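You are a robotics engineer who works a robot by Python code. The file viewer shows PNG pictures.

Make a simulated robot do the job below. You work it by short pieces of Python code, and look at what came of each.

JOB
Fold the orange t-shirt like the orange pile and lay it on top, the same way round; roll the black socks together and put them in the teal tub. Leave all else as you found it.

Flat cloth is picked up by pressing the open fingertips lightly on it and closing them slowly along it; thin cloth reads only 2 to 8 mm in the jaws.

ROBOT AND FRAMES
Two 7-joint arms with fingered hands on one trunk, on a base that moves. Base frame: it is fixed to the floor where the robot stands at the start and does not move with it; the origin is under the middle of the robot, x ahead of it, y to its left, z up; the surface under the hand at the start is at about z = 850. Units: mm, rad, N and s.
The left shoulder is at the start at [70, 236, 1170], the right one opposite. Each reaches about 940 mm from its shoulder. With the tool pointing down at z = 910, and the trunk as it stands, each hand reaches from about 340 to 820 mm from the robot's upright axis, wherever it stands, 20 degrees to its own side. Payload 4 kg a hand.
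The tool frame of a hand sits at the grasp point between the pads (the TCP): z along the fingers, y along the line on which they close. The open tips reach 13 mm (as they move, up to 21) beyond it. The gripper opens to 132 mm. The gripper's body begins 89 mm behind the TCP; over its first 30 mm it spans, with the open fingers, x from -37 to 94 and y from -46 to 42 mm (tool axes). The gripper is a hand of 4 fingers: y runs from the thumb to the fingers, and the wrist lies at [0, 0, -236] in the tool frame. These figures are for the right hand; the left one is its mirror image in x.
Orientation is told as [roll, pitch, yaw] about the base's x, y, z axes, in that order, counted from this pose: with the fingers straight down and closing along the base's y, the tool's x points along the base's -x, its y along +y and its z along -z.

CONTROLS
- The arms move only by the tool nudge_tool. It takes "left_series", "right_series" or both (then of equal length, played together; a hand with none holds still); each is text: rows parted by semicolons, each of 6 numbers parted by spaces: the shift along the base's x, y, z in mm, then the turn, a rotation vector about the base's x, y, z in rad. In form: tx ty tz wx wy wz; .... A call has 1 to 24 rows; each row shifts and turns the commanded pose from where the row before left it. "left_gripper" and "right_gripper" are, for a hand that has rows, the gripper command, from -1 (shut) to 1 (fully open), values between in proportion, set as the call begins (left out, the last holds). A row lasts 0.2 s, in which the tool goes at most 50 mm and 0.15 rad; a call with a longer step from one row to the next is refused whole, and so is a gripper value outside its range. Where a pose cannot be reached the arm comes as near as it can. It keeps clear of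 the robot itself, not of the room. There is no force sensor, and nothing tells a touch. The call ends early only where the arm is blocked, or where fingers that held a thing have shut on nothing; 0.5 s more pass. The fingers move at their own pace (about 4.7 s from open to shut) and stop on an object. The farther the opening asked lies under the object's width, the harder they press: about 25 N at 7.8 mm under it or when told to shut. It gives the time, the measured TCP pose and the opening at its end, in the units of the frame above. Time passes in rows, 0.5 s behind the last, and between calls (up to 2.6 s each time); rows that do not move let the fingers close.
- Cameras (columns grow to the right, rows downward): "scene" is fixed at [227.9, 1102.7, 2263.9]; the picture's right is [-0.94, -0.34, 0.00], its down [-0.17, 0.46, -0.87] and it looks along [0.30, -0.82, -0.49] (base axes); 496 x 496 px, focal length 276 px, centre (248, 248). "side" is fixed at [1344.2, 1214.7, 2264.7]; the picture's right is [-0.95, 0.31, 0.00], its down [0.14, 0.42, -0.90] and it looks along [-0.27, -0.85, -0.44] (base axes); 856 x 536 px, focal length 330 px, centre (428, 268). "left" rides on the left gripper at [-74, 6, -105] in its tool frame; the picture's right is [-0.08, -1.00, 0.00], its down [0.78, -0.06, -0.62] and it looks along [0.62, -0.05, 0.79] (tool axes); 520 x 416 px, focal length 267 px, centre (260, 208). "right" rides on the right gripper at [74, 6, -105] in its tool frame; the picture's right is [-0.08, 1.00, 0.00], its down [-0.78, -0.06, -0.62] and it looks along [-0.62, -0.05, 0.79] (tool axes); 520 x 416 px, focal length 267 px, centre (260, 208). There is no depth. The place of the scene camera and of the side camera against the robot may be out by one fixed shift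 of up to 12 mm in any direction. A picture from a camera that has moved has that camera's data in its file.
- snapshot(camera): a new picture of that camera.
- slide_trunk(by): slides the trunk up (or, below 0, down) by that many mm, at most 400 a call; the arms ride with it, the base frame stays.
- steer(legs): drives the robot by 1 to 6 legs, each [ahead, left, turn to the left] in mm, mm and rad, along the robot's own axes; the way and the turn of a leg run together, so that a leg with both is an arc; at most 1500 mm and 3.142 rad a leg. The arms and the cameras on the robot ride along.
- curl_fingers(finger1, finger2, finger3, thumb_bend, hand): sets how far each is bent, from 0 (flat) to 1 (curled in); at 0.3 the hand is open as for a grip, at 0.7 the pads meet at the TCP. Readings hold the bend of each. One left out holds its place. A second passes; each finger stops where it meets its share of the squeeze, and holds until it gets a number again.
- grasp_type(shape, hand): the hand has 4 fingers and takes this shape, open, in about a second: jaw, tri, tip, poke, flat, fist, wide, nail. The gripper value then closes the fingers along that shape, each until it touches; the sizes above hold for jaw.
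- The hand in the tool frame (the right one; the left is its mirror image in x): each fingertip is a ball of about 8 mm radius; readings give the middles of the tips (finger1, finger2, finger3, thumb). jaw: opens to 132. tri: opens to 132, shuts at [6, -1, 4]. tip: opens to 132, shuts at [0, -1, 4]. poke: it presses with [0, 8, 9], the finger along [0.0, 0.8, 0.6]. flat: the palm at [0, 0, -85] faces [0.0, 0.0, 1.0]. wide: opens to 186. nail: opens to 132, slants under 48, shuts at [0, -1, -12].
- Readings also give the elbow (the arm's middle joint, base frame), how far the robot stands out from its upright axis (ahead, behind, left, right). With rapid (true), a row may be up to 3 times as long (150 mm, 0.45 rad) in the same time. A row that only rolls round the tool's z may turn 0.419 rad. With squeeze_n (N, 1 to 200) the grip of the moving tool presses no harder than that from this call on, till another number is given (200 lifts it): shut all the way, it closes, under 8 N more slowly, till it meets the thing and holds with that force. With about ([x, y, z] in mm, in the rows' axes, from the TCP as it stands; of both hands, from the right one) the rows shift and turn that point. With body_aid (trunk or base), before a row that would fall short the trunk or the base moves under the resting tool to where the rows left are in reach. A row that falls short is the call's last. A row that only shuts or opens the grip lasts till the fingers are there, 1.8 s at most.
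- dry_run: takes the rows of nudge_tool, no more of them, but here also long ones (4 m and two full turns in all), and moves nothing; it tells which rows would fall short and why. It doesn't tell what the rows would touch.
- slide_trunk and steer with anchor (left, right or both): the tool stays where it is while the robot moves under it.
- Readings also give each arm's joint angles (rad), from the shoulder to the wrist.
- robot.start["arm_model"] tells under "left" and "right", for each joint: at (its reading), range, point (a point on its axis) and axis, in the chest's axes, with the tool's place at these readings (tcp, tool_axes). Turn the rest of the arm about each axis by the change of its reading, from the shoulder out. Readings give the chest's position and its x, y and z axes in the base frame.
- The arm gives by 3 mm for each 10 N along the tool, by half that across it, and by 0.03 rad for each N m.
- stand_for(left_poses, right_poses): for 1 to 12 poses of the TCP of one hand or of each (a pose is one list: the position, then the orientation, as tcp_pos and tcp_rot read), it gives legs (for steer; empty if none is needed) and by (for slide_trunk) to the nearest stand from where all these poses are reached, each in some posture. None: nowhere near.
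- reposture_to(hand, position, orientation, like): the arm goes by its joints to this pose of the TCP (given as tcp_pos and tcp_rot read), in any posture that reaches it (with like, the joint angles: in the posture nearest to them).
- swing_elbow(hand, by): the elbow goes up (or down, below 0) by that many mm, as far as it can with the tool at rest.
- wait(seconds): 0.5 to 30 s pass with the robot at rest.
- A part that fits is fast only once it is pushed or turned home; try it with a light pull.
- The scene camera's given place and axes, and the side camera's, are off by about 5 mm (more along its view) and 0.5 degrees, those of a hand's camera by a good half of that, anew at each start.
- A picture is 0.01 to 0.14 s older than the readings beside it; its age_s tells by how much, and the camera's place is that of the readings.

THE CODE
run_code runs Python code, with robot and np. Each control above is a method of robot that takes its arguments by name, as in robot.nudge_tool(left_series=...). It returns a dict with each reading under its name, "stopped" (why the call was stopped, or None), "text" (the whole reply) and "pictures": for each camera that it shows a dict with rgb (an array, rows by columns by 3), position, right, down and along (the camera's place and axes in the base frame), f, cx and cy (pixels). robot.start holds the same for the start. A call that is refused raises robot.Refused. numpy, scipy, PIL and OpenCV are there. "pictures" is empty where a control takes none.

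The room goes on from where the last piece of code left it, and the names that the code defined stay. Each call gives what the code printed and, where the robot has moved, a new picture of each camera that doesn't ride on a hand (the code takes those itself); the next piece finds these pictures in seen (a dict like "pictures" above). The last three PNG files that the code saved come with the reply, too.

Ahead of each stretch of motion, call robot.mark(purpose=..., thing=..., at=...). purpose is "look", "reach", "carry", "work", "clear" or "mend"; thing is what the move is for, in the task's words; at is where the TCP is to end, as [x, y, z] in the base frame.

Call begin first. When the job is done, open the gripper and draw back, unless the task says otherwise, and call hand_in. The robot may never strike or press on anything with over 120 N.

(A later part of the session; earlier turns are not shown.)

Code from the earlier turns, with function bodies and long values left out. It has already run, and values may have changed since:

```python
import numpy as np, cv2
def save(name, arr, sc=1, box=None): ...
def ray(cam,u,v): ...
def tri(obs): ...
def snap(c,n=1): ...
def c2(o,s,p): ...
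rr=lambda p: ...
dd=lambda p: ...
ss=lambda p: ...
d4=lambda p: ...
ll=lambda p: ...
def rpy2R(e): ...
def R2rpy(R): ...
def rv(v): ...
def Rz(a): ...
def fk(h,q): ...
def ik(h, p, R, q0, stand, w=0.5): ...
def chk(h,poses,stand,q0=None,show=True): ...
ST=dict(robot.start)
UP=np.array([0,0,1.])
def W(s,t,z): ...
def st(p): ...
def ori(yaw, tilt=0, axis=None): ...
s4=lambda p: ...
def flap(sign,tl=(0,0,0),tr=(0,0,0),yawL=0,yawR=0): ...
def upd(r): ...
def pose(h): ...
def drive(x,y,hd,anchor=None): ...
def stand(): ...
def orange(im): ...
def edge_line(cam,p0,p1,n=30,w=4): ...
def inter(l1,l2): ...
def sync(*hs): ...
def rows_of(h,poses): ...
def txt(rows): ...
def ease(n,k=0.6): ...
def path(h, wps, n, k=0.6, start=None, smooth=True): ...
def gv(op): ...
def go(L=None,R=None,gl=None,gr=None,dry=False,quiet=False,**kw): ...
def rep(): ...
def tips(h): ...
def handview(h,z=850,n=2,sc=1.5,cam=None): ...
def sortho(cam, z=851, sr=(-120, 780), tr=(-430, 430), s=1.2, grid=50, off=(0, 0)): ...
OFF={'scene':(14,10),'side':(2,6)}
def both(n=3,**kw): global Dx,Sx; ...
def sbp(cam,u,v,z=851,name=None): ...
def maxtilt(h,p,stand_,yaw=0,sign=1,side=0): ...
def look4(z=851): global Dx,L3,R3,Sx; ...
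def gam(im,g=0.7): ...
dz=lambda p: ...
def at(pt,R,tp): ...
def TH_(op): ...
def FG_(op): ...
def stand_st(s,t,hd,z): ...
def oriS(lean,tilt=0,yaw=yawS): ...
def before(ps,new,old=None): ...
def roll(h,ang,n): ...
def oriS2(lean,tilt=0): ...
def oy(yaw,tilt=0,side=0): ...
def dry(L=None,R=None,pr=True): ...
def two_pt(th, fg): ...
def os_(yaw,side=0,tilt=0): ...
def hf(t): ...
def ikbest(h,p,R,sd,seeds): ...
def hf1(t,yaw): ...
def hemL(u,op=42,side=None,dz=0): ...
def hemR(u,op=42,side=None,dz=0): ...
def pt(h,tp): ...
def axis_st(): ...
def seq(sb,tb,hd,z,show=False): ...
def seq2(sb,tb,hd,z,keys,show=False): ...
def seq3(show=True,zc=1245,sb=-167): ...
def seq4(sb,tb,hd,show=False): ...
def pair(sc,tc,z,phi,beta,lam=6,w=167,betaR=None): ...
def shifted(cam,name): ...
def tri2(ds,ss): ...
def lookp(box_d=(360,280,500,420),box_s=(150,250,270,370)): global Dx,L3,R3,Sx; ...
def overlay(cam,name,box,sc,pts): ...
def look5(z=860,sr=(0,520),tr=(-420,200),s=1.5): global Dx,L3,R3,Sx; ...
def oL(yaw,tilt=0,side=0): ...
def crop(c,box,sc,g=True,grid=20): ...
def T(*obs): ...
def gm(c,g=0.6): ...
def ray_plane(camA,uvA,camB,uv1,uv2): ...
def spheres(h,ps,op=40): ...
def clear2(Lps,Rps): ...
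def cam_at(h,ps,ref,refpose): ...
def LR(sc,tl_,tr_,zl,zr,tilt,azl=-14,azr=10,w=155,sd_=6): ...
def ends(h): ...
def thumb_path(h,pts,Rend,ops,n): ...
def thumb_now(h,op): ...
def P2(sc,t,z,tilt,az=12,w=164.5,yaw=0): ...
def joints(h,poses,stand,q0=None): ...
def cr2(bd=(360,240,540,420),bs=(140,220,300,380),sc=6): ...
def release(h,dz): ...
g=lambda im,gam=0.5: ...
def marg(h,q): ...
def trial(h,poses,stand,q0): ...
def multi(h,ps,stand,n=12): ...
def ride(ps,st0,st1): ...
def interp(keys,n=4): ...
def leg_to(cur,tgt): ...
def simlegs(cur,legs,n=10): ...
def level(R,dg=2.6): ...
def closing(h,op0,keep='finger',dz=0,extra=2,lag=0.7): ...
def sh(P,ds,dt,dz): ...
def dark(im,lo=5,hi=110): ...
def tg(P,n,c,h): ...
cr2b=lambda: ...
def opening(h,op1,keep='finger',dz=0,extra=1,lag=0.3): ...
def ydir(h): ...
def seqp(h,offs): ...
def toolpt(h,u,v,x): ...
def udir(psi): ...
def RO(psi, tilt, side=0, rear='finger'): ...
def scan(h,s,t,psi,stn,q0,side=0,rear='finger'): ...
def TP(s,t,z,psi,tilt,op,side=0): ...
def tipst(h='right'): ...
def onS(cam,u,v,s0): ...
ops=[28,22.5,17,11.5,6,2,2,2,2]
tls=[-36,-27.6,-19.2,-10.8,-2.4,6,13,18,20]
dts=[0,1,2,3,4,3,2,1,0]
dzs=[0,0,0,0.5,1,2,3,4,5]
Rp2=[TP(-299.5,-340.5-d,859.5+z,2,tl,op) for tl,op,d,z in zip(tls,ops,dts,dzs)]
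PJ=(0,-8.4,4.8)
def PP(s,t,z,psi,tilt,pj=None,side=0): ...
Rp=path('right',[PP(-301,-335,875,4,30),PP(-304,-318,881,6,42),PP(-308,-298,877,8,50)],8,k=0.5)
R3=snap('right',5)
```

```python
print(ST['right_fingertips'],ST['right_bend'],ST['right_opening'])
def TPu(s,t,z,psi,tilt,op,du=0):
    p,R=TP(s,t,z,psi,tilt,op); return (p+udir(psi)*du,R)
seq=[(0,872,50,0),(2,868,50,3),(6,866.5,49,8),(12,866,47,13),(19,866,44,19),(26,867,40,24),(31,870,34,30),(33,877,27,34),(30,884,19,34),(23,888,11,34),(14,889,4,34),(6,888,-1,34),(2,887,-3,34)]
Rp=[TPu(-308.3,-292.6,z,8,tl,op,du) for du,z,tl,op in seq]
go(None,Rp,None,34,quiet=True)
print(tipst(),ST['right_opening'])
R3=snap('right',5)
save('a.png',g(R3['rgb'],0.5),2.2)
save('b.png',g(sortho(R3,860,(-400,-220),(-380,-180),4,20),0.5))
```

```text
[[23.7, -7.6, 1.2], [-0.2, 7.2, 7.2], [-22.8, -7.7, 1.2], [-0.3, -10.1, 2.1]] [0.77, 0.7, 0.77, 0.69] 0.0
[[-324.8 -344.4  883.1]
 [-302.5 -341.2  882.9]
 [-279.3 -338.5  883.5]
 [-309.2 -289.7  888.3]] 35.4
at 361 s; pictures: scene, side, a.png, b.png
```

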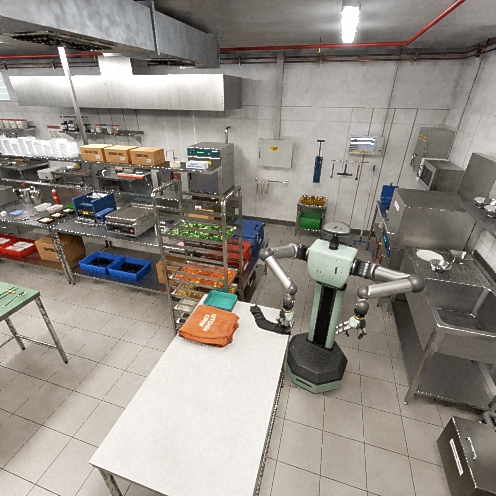

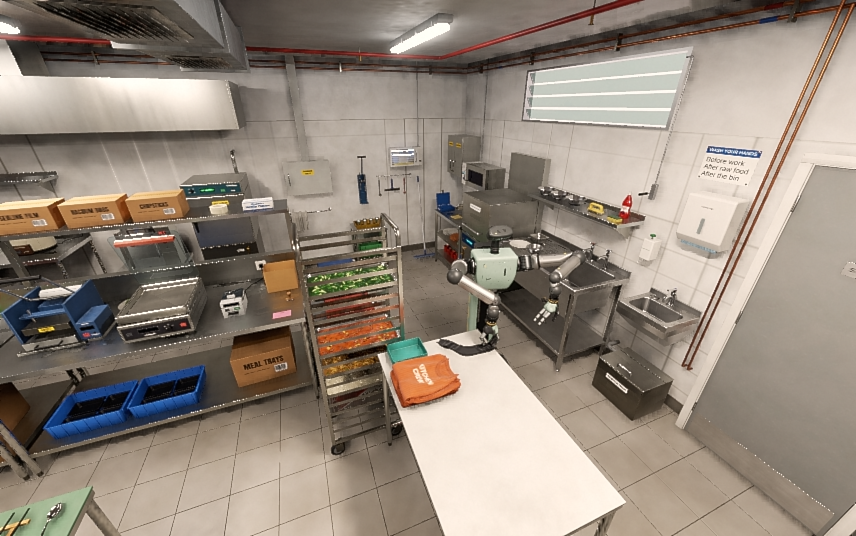

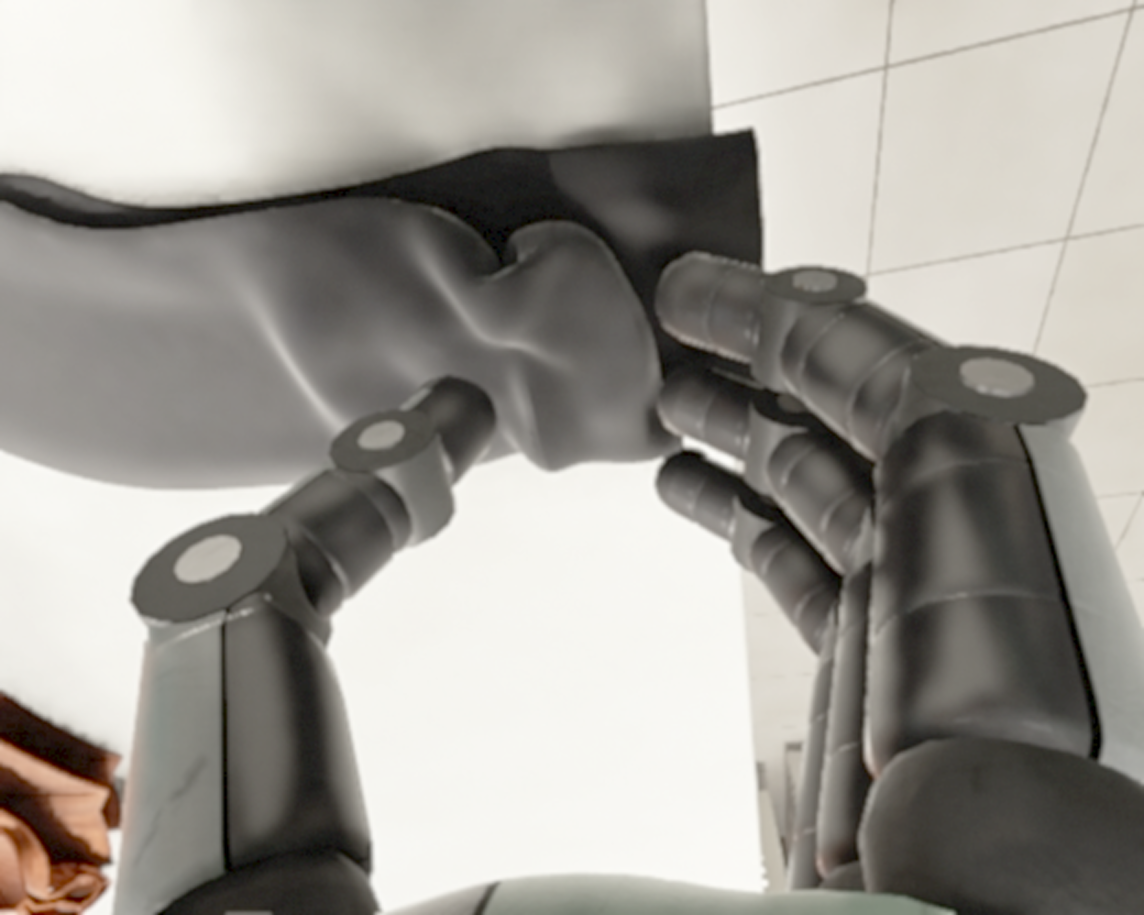

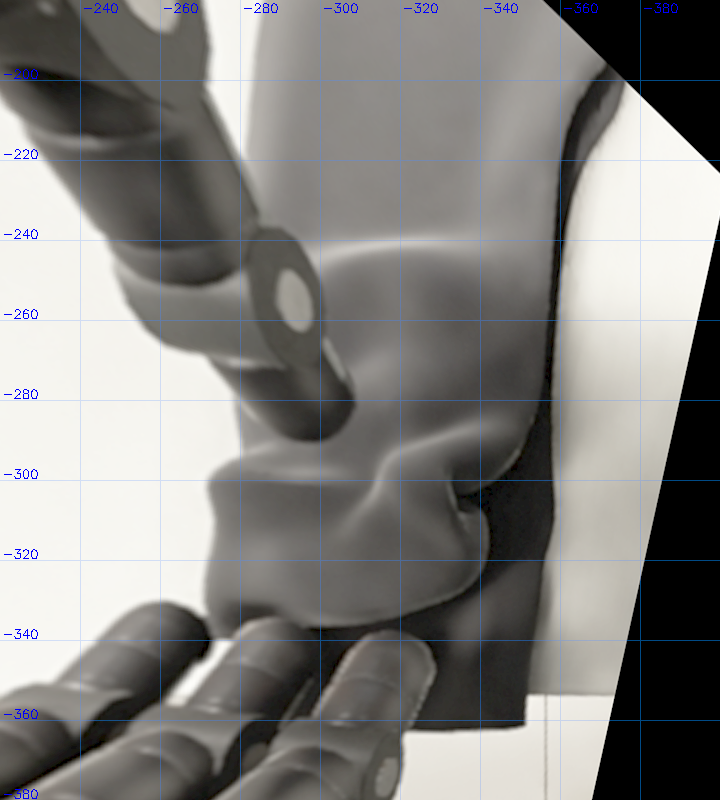

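```python
robot.mark(purpose='mend',thing='black socks, first turn of the roll again',at=[float(v) for v in W(-303,-360,848)])
seq=[(-297,888,-8,40),(-305,887,-14,46),(-310,882,-20,52),(-311,873,-24,55),(-311,864,-25,55),(-311,860,-25,55),(-313,859,-25,55),(-318,859,-26,55),(-324,859,-28,55),(-330,859,-30,55),(-332,859,-31,55)]
Rp=[TP(-305,t,z,2,tl,op) for t,z,tl,op in seq]
for (p,R),(_,_,_,op) in zip(Rp,seq):
    f=p+R@np.array([0,op/2+8,5.2]); print(np.round([st(f)[1],f[2]],1),end=' ')
go(None,Rp,None,55,quiet=True)
print(tipst(),ST['right_opening'])
R3=snap('right',5); Ra=R3
save('a.png',g(R3['rgb'],0.5),2.2)
```

```text
[-354.1  877.9] [-366.6  869.6] [-375.1  856.2] [-376.8  841.5] [-376.3  831.3] [-376.3  827.3] [-378.3  826.3] [-382.7  825.2] [-387.5  823. ] [-392.2  820.8] [-393.5  819.7] [[-325.9 -391.9  821.5]
 [-303.1 -391.5  821.8]
 [-280.3 -390.6  822. ]
 [-305.  -330.   861.1]] 55.9
at 364 s; pictures: scene, side, a.png
```

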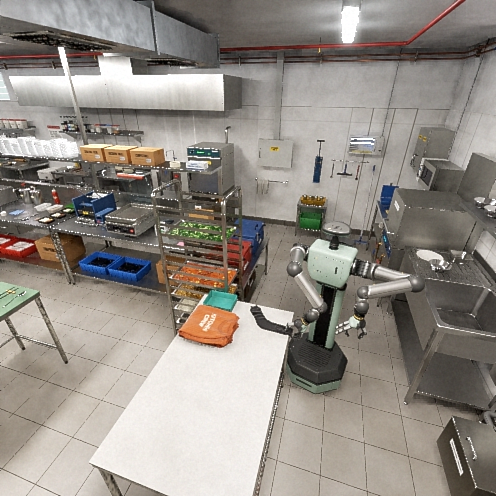

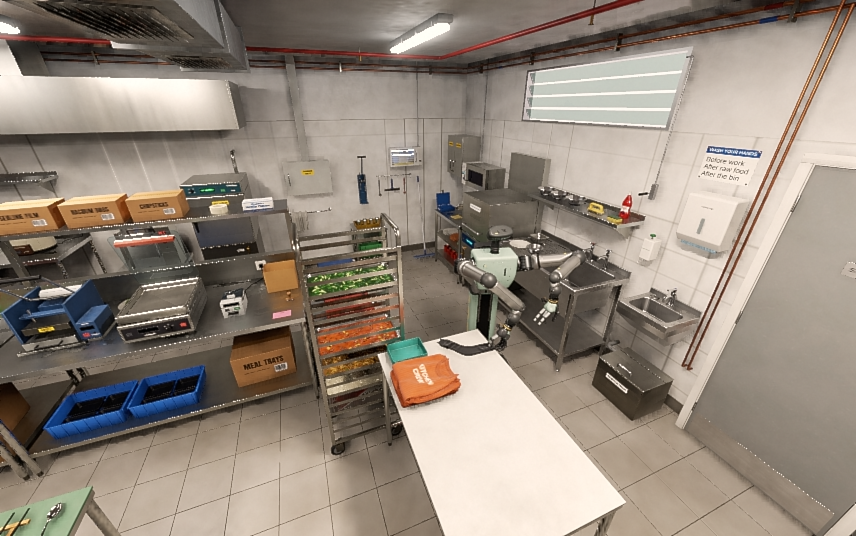

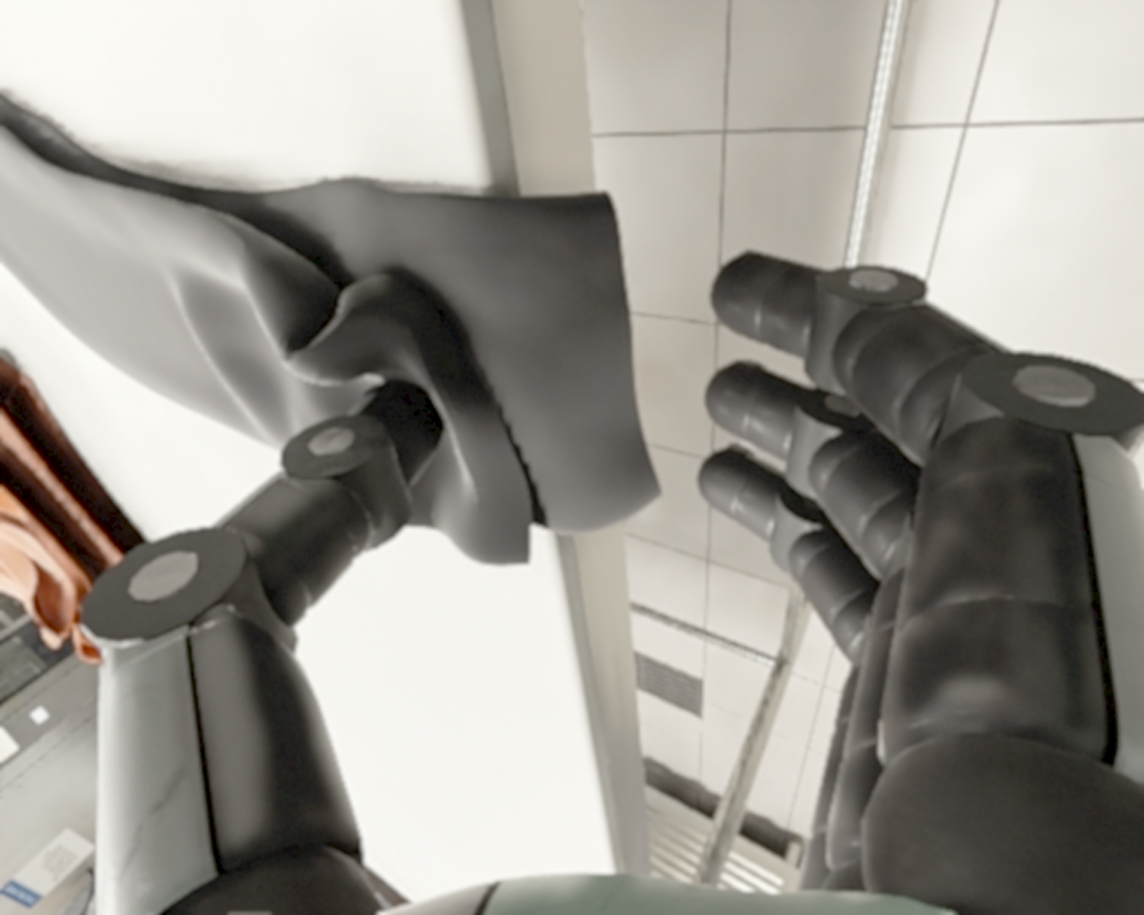

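```python
Rp1=[TP(-305,-332,859.5,2,tl,op) for tl,op in[(-35,52),(-39,46.5),(-41,42),(-42,42)]]
go(None,Rp1,None,42,quiet=True)
print(tipst(),ST['right_opening'])
R3=snap('right',3); Rb=R3
ops=[39,33.5,28,22.5,17,11.5,6,1,0,0,0]; tls=[-36,-29,-22,-14.5,-7,1,9,16,22,27,30]; dts=[0,2,4,7,9,10,10,9,8,6,4]; dzs=[0,0,0,0,0.5,1,2,3,5,7,10]
Rp2=[TP(-305,-332-d,859.5+z,2,tl,op) for tl,op,d,z in zip(tls,ops,dts,dzs)]
for (p,R),op in zip(Rp2,ops):
    f=p+R@np.array([0,op/2+7,5.2]); print(np.round([st(f)[1]+1.5,f[2]+1.5],1),end=' ')
save('a.png',g(R3['rgb'],0.5),2.2)
```

```text
[[-327.8 -374.   820.8]
 [-303.9 -374.1  820.5]
 [-281.  -371.4  821.4]
 [-306.7 -330.6  862.2]] 43.4
[-374.6  826.5] [-375.7  834.8] [-375.4  842.3] [-375.2  849.2] [-373.   855.4] [-369.   860.5] [-363.5  864.6] [-357.3  867. ] [-355.   870.5] [-352.5  873.9] [-350.2  877.8]
at 365 s; pictures: scene, side, a.png
```

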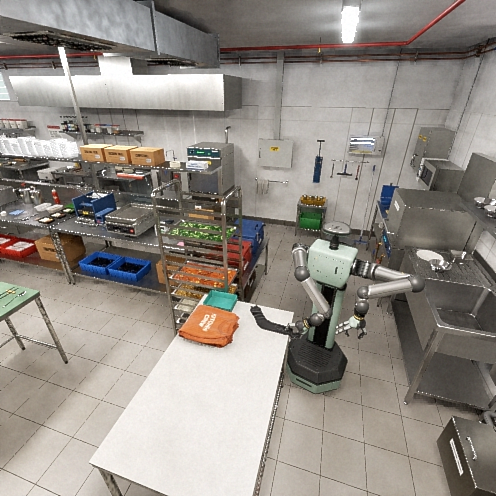

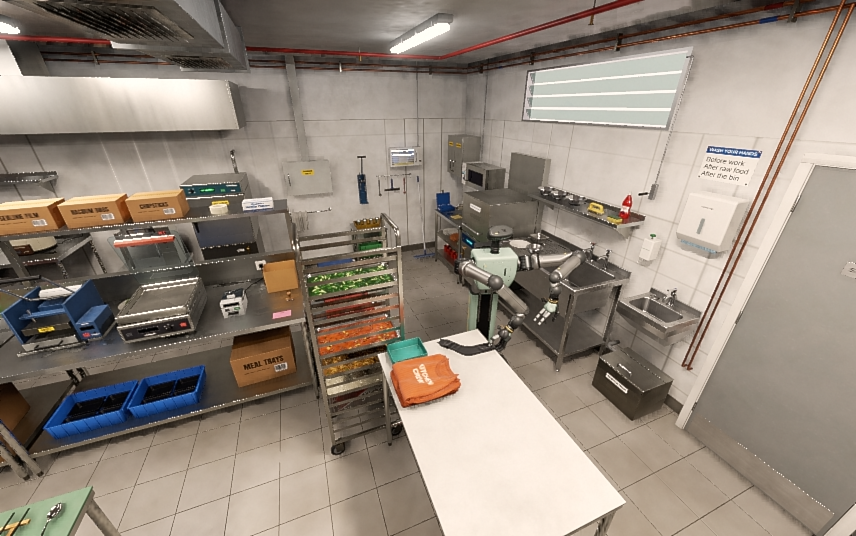

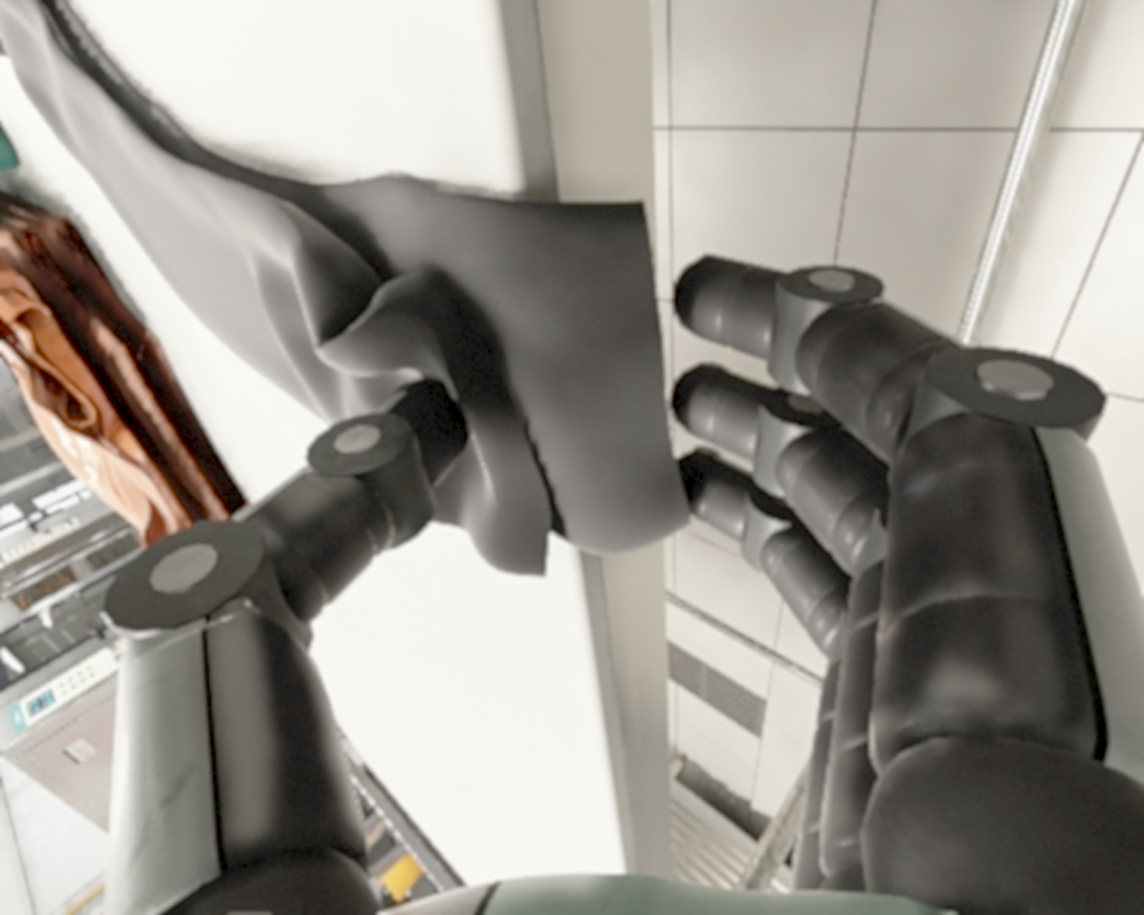

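```python
robot.mark(purpose='work',thing='black socks, rolling them together from the cuffs',at=[float(v) for v in W(-313,-268,880)])
PJ=(0,-2,4.6)
Rp3=path('right',[PP(-307,-326,886,4,35),PP(-310,-297,886,6,41),PP(-313,-270,876,8,45)],9,k=0.4,start=Rp2[-1])
go(None,Rp2+Rp3,None,1.5,quiet=True)
print(tipst(),ST['right_opening'],ST['right_bend'])
R3=snap('right',5)
save('a.png',g(R3['rgb'],0.5),2.2)
Sx=snap('scene',6); Dx=snap('side',6); cr2b()
```

```text
[[-336.9 -264.4  875.1]
 [-311.8 -277.8  881. ]
 [-290.9 -259.4  874.5]
 [-313.6 -260.9  873.7]] 0.0 [0.77, 0.69, 0.77, 0.68]
at 370 s; pictures: scene, side, a.png, b.png
```

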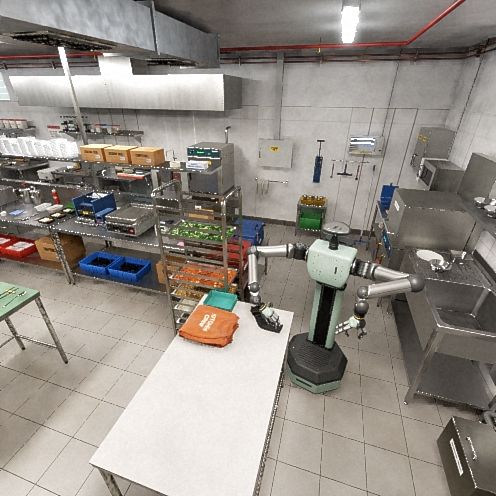

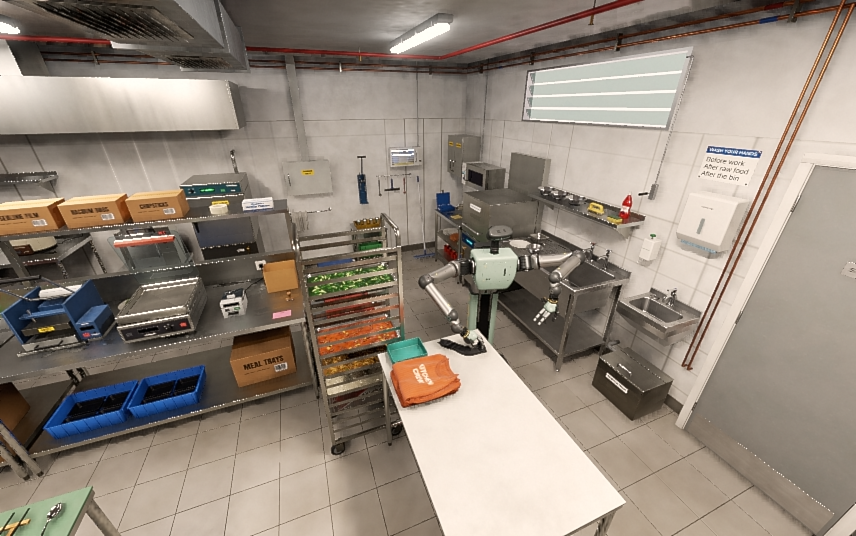

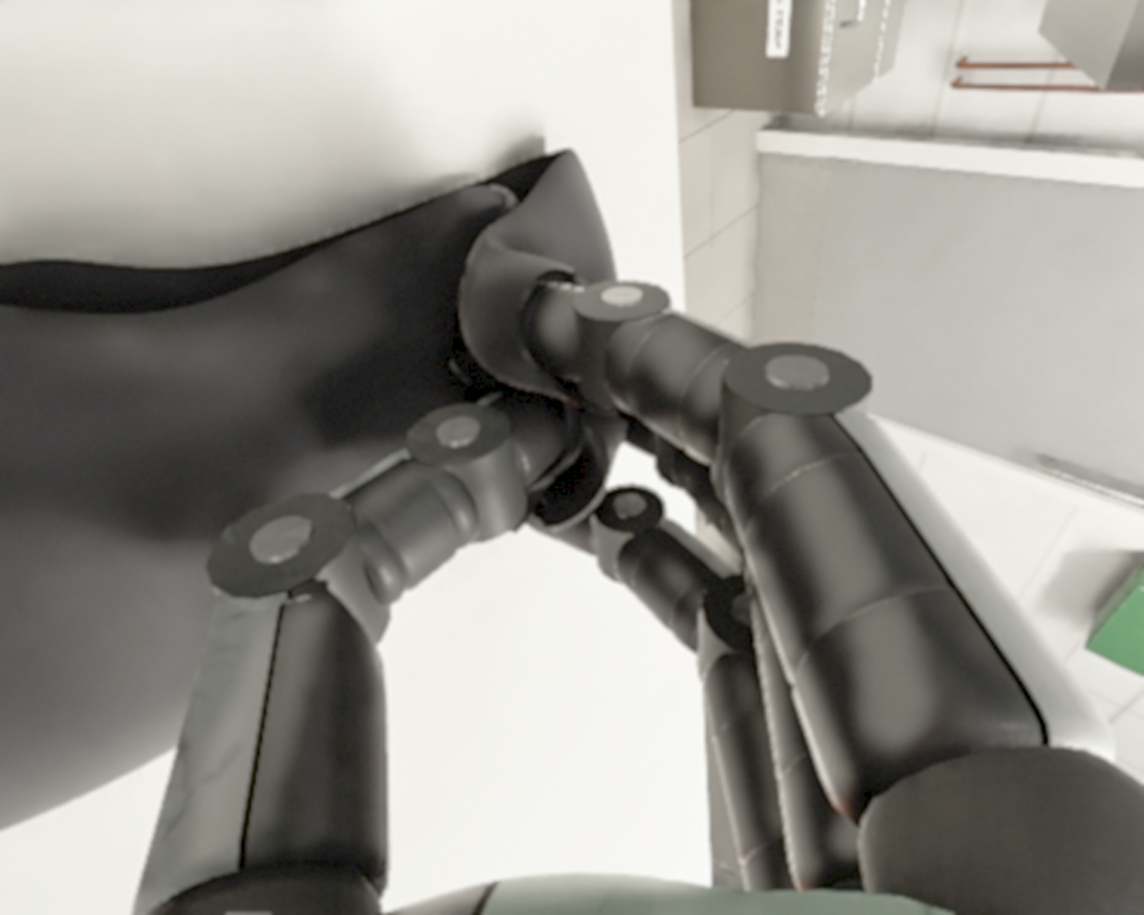

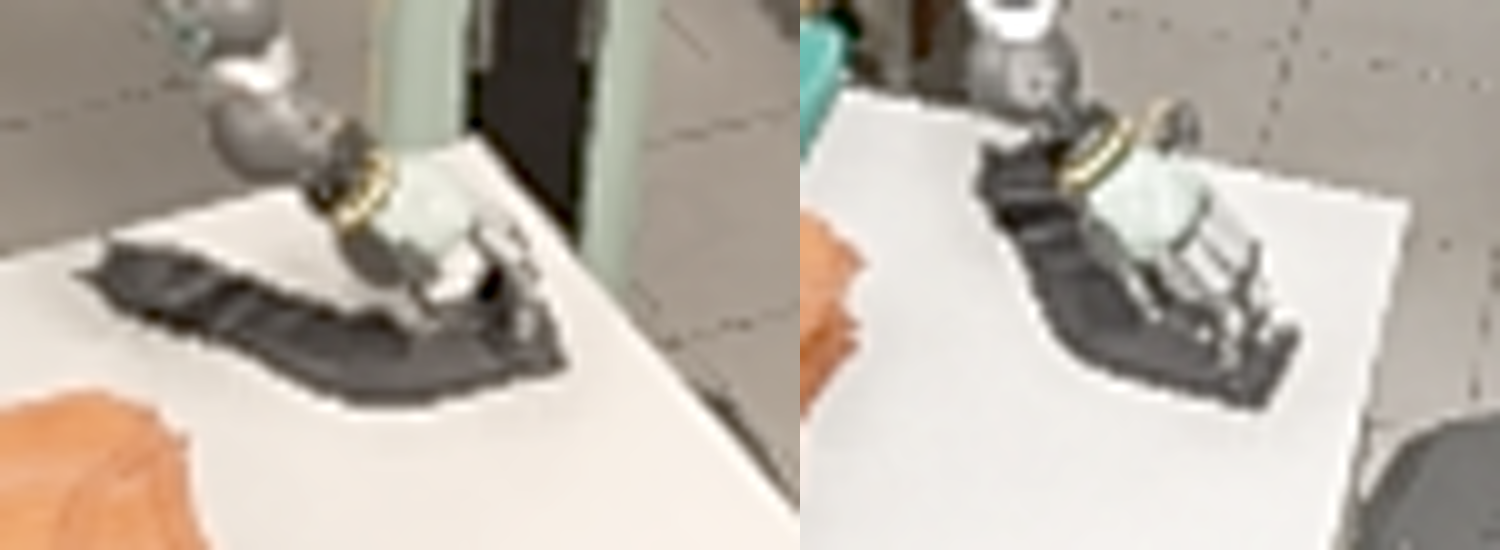

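```python
for s0 in(-358,-355,-352): print(onS(R3,570/2.2,152/2.2,s0))
print('side',sbp(Dx,430+565/10,315+368/10,857,'side'),'scene',sbp(Sx,233+(1268-800)/10,292+408/10,853,'scene'),sbp(Sx,233+(1300-800)/10,292+333/10,858,'scene'))
print(ST['right_fingertips'])
def FP(s,t,z,psi,tilt,op,du=0):
    p,R=at(W(s,t,z),RO(psi,tilt),(0,op/2+7.5,5.3)); return (p+udir(psi)*du,R)
seq=[(0,878,42,0),(1,876.5,35,2),(2,876,27,7),(3,875,19,12.5),(4,872.5,11,18),(5,869,3,23.5),(6,865.5,-4,29),(6,864,-6,32),(6,864,-6,32)]
Rp=[FP(-311.8,-277.8,z,8,tl,op,du) for du,z,tl,op in seq]
for (p,R),(_,_,_,op) in zip(Rp,seq):
    f=p+R@np.array([0,-(op/2+10),3]); print(np.round([st(f)[1],f[2]],1),end=' ')
```

```text
[-358. -299.  860.]
[-355.  -306.1  852.3]
[-352.  -313.2  844.6]
side [-269.7 -287.3] scene [-272.5 -301.4] [-342.  -310.1]
[[23.3, -8.7, -0.1], [0.3, 7.4, 7.6], [-22.9, -8.1, 1.4], [-0.2, -9.8, 0.8]]
[-263.4  868. ] [-259.7  867.2] [-253.2  866.9] [-246.   867.4] [-238.9  868. ] [-232.2  869.2] [-226.1  871. ] [-223.3  871.5] [-223.3  871.5]
at 370 s; pictures: none, as the robot has not moved
```

```python
pre=[FP(-311.8,-277.8,z,8,tl,0,du) for du,z,tl in[(4,880,45),(9,879,44),(12,878,42)]]
seq=[(13,877.5,40,0),(14,876.5,34,2),(15,876,27,7),(16,875,19,12.5),(17,872.5,11,18),(18,869,3,23.5),(18,865,-4,29),(18,863,-6,32),(18,863,-6,32),(18,868,-5,32),(17,878,-4,32),(14,888,-3,32),(6,894,-2,32),(-8,896,-2,32),(-22,895,-2,32),(-31,893,-2,32)]
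Rp=[FP(-311.8,-277.8,z,8,tl,op,du) for du,z,tl,op in seq]
go(None,pre,quiet=True)
go(None,Rp,None,32,quiet=True)
print(tipst(),ST['right_opening'])
R3=snap('right',5)
save('a.png',g(R3['rgb'],0.5),2.2)
save('c.png',g(sortho(R3,862,(-420,-240),(-340,-160),4,20),0.5))
Sx=snap('scene',6); Dx=snap('side',6); cr2b()
```

```text
[[-330.1 -310.6  894. ]
 [-307.5 -307.9  894.5]
 [-284.7 -305.1  894.2]
 [-314.7 -258.5  897.3]] 32.5
at 376 s; pictures: scene, side, a.png, c.png, b.png
```

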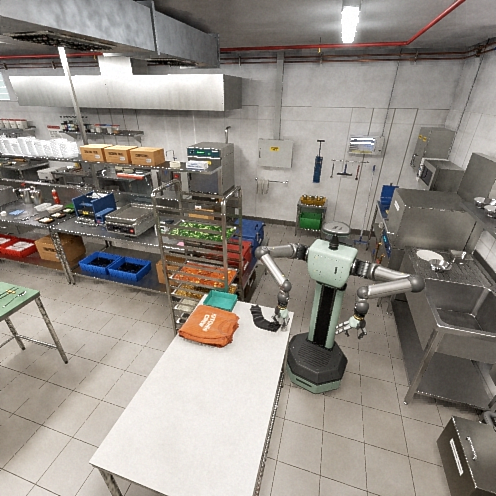

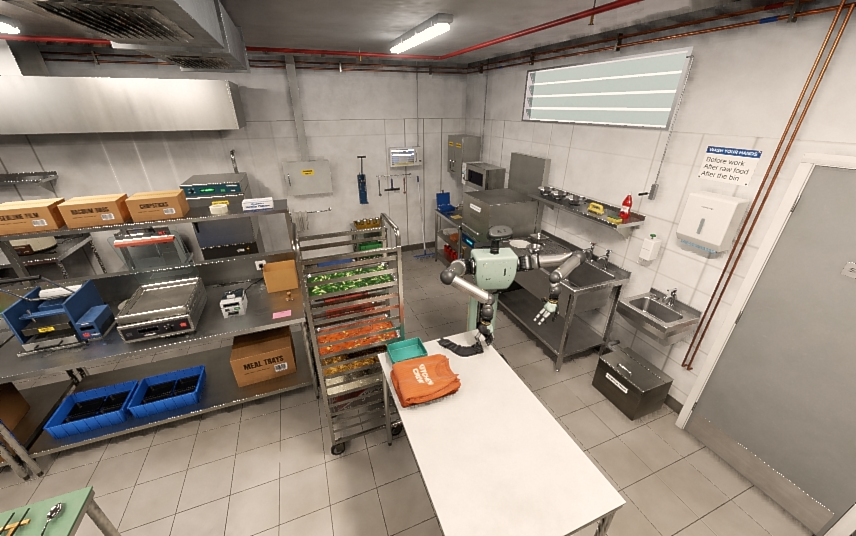

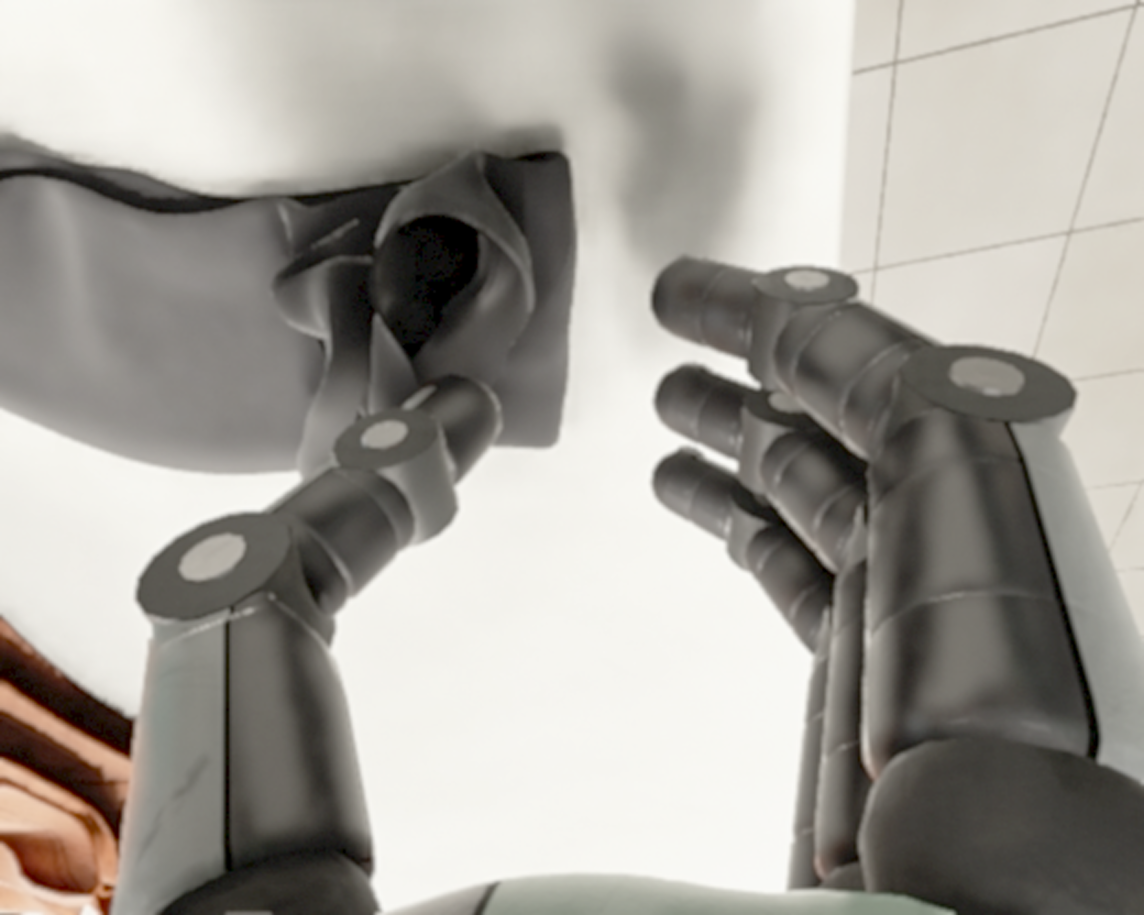

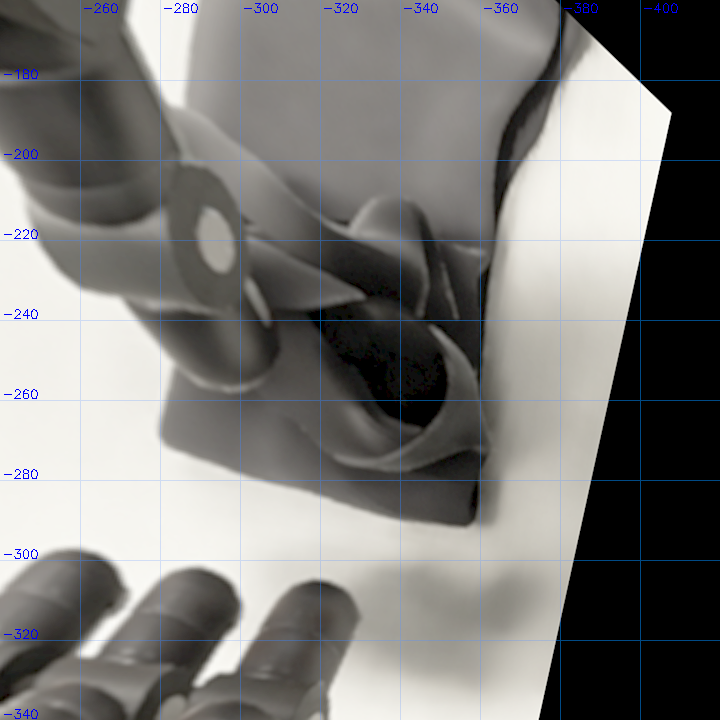

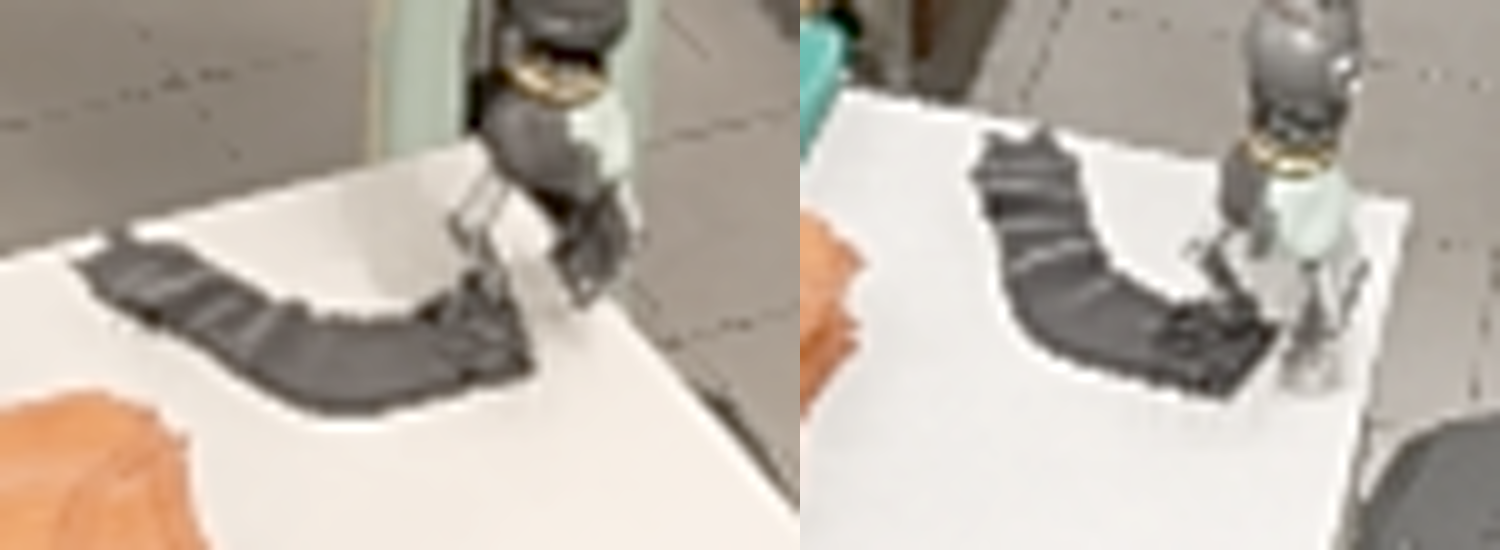

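```python
a=sortho(Dx,853,(-540,-220),(-380,0),2,50,OFF['side']); b=sortho(Sx,853,(-540,-220),(-380,0),2,50,OFF['scene'])
save('b.png',g(np.hstack([a,b]),0.6))
def SU(c,psi,du,dw=0):
    u=udir(psi); w=np.cross(UP,u); return st(W(c[0],c[1],0)+u*du+w*dw)
c2=(-320,-281); psi=15
s_,t_=SU(c2,psi,29)
Rp=path('right',[TP(s_,t_,880,psi,-1.5,32),TP(s_,t_,861.5,psi,-1.0,32)],6,k=0.5)
go(None,Rp)
print(tipst())
R3=snap('right',5)
save('a.png',g(R3['rgb'],0.5),2.2)
```

```text
left [  25.7 -261.7  985.2] st [-262.3 -748.1] err [ 1.9 -0.2  0.2] rot err 0.004 open 46.9 bend [0.02, 0.56, 0.02, 0.56] tips [[-22.9, 102.4, -12.2], [0.1, 31.5, 5.4], [23.2, 101.8, -11.4], [0.2, -32.7, 3.9]] q [2.194, 0.984, -2.155, 2.19, -1.342, 0.239, 1.384]
right [ 500.2 -293.5  865.7] st [-320.6 -276.1] err [2.  0.3 1.5] rot err 0.002 open 32.6 bend [0.61, 0.6, 0.6, 0.6] tips [[22.8, 23.8, 5.3], [0.1, 24.2, 4.7], [-22.9, 24.6, 4.9], [0.4, -25.8, 3.6]] q [1.822, 0.576, -2.128, 1.892, -1.127, 0.065, 1.285]
t 377.3 chest z 1243.4
[[-336.5 -304.9  860. ]
 [-314.4 -299.4  860.6]
 [-292.1 -293.9  860.4]
 [-327.7 -251.3  862.5]]
at 377 s; pictures: scene, side, b.png, a.png
```

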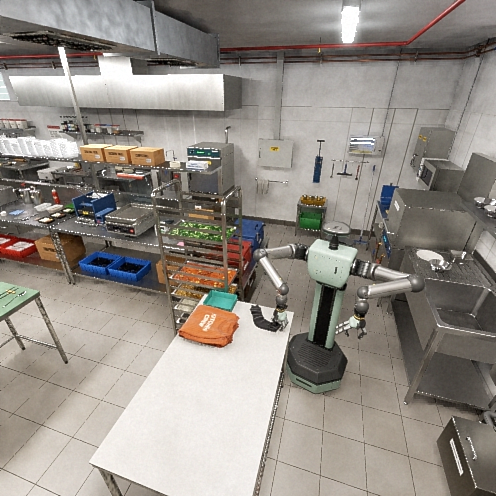

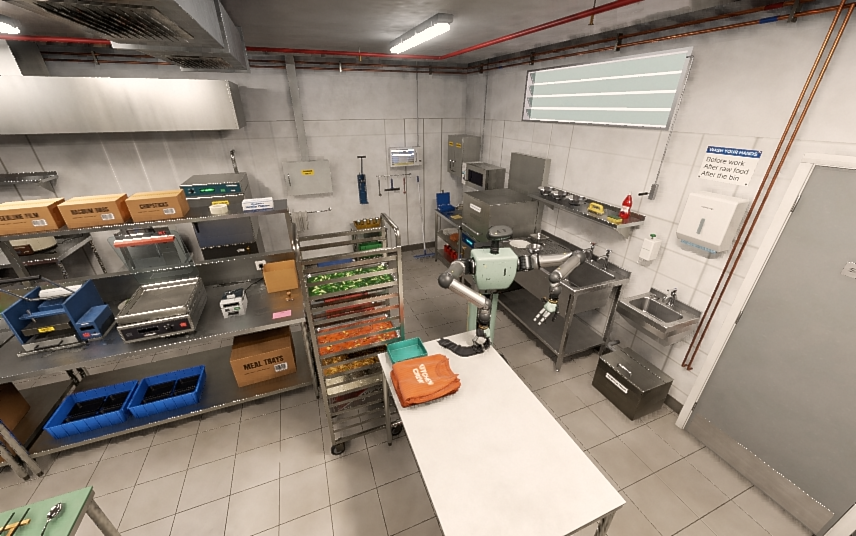

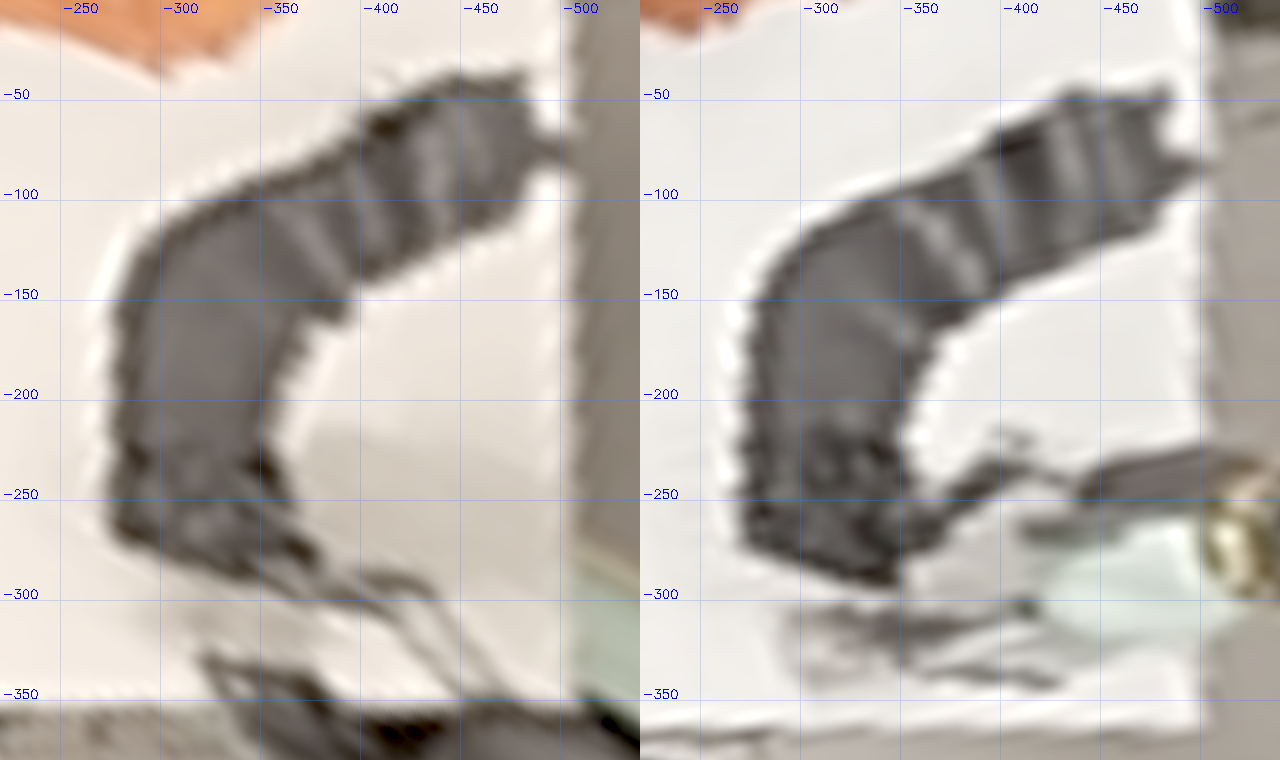

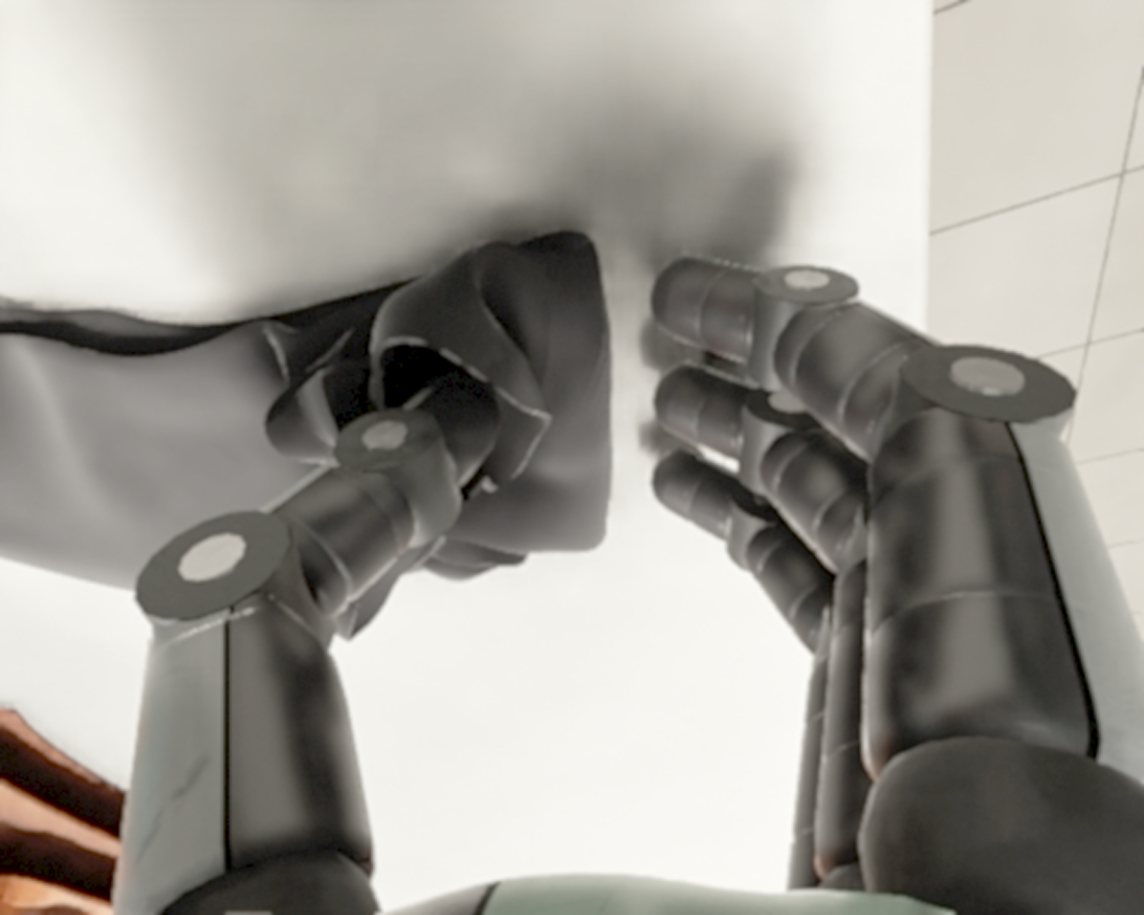

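```python
def close_rows(s,t,z,psi,op0,tl0=-1,tl1=14,z_add=0):
    n=int(np.ceil(op0/5.6))+1; out=[]
    for i in range(n):
        op=max(0,op0-5.6*(i+0.6)); f=np.clip((22-op)/22,0,1)
        out.append(TP(s,t,z+z_add*f,psi,tl0+(tl1-tl0)*f**1.5,op))
    return out
Rp2=close_rows(s_,t_,861,15,32.6,-1.5,14,1)
Rp2.append((Rp2[-1][0]+UP*2,Rp2[-1][1]))
go(None,Rp2,None,1.5,quiet=True)
print(tipst(),ST['right_opening'],ST['right_bend'],ST['right_fingertips'])
R3=snap('right',5)
save('a.png',g(R3['rgb'],0.5),2.2)
```

```text
[[-346.7 -270.   866.2]
 [-322.6 -268.6  865.6]
 [-301.9 -256.5  865.7]
 [-327.5 -250.2  864.2]] 0.0 [0.72, 0.7, 0.72, 0.7] [[23.6, 2.3, 5.0], [0.0, 6.9, 6.8], [-23.1, 0.8, 5.1], [0.0, -11.9, 3.5]]
at 379 s; pictures: scene, side, a.png
```

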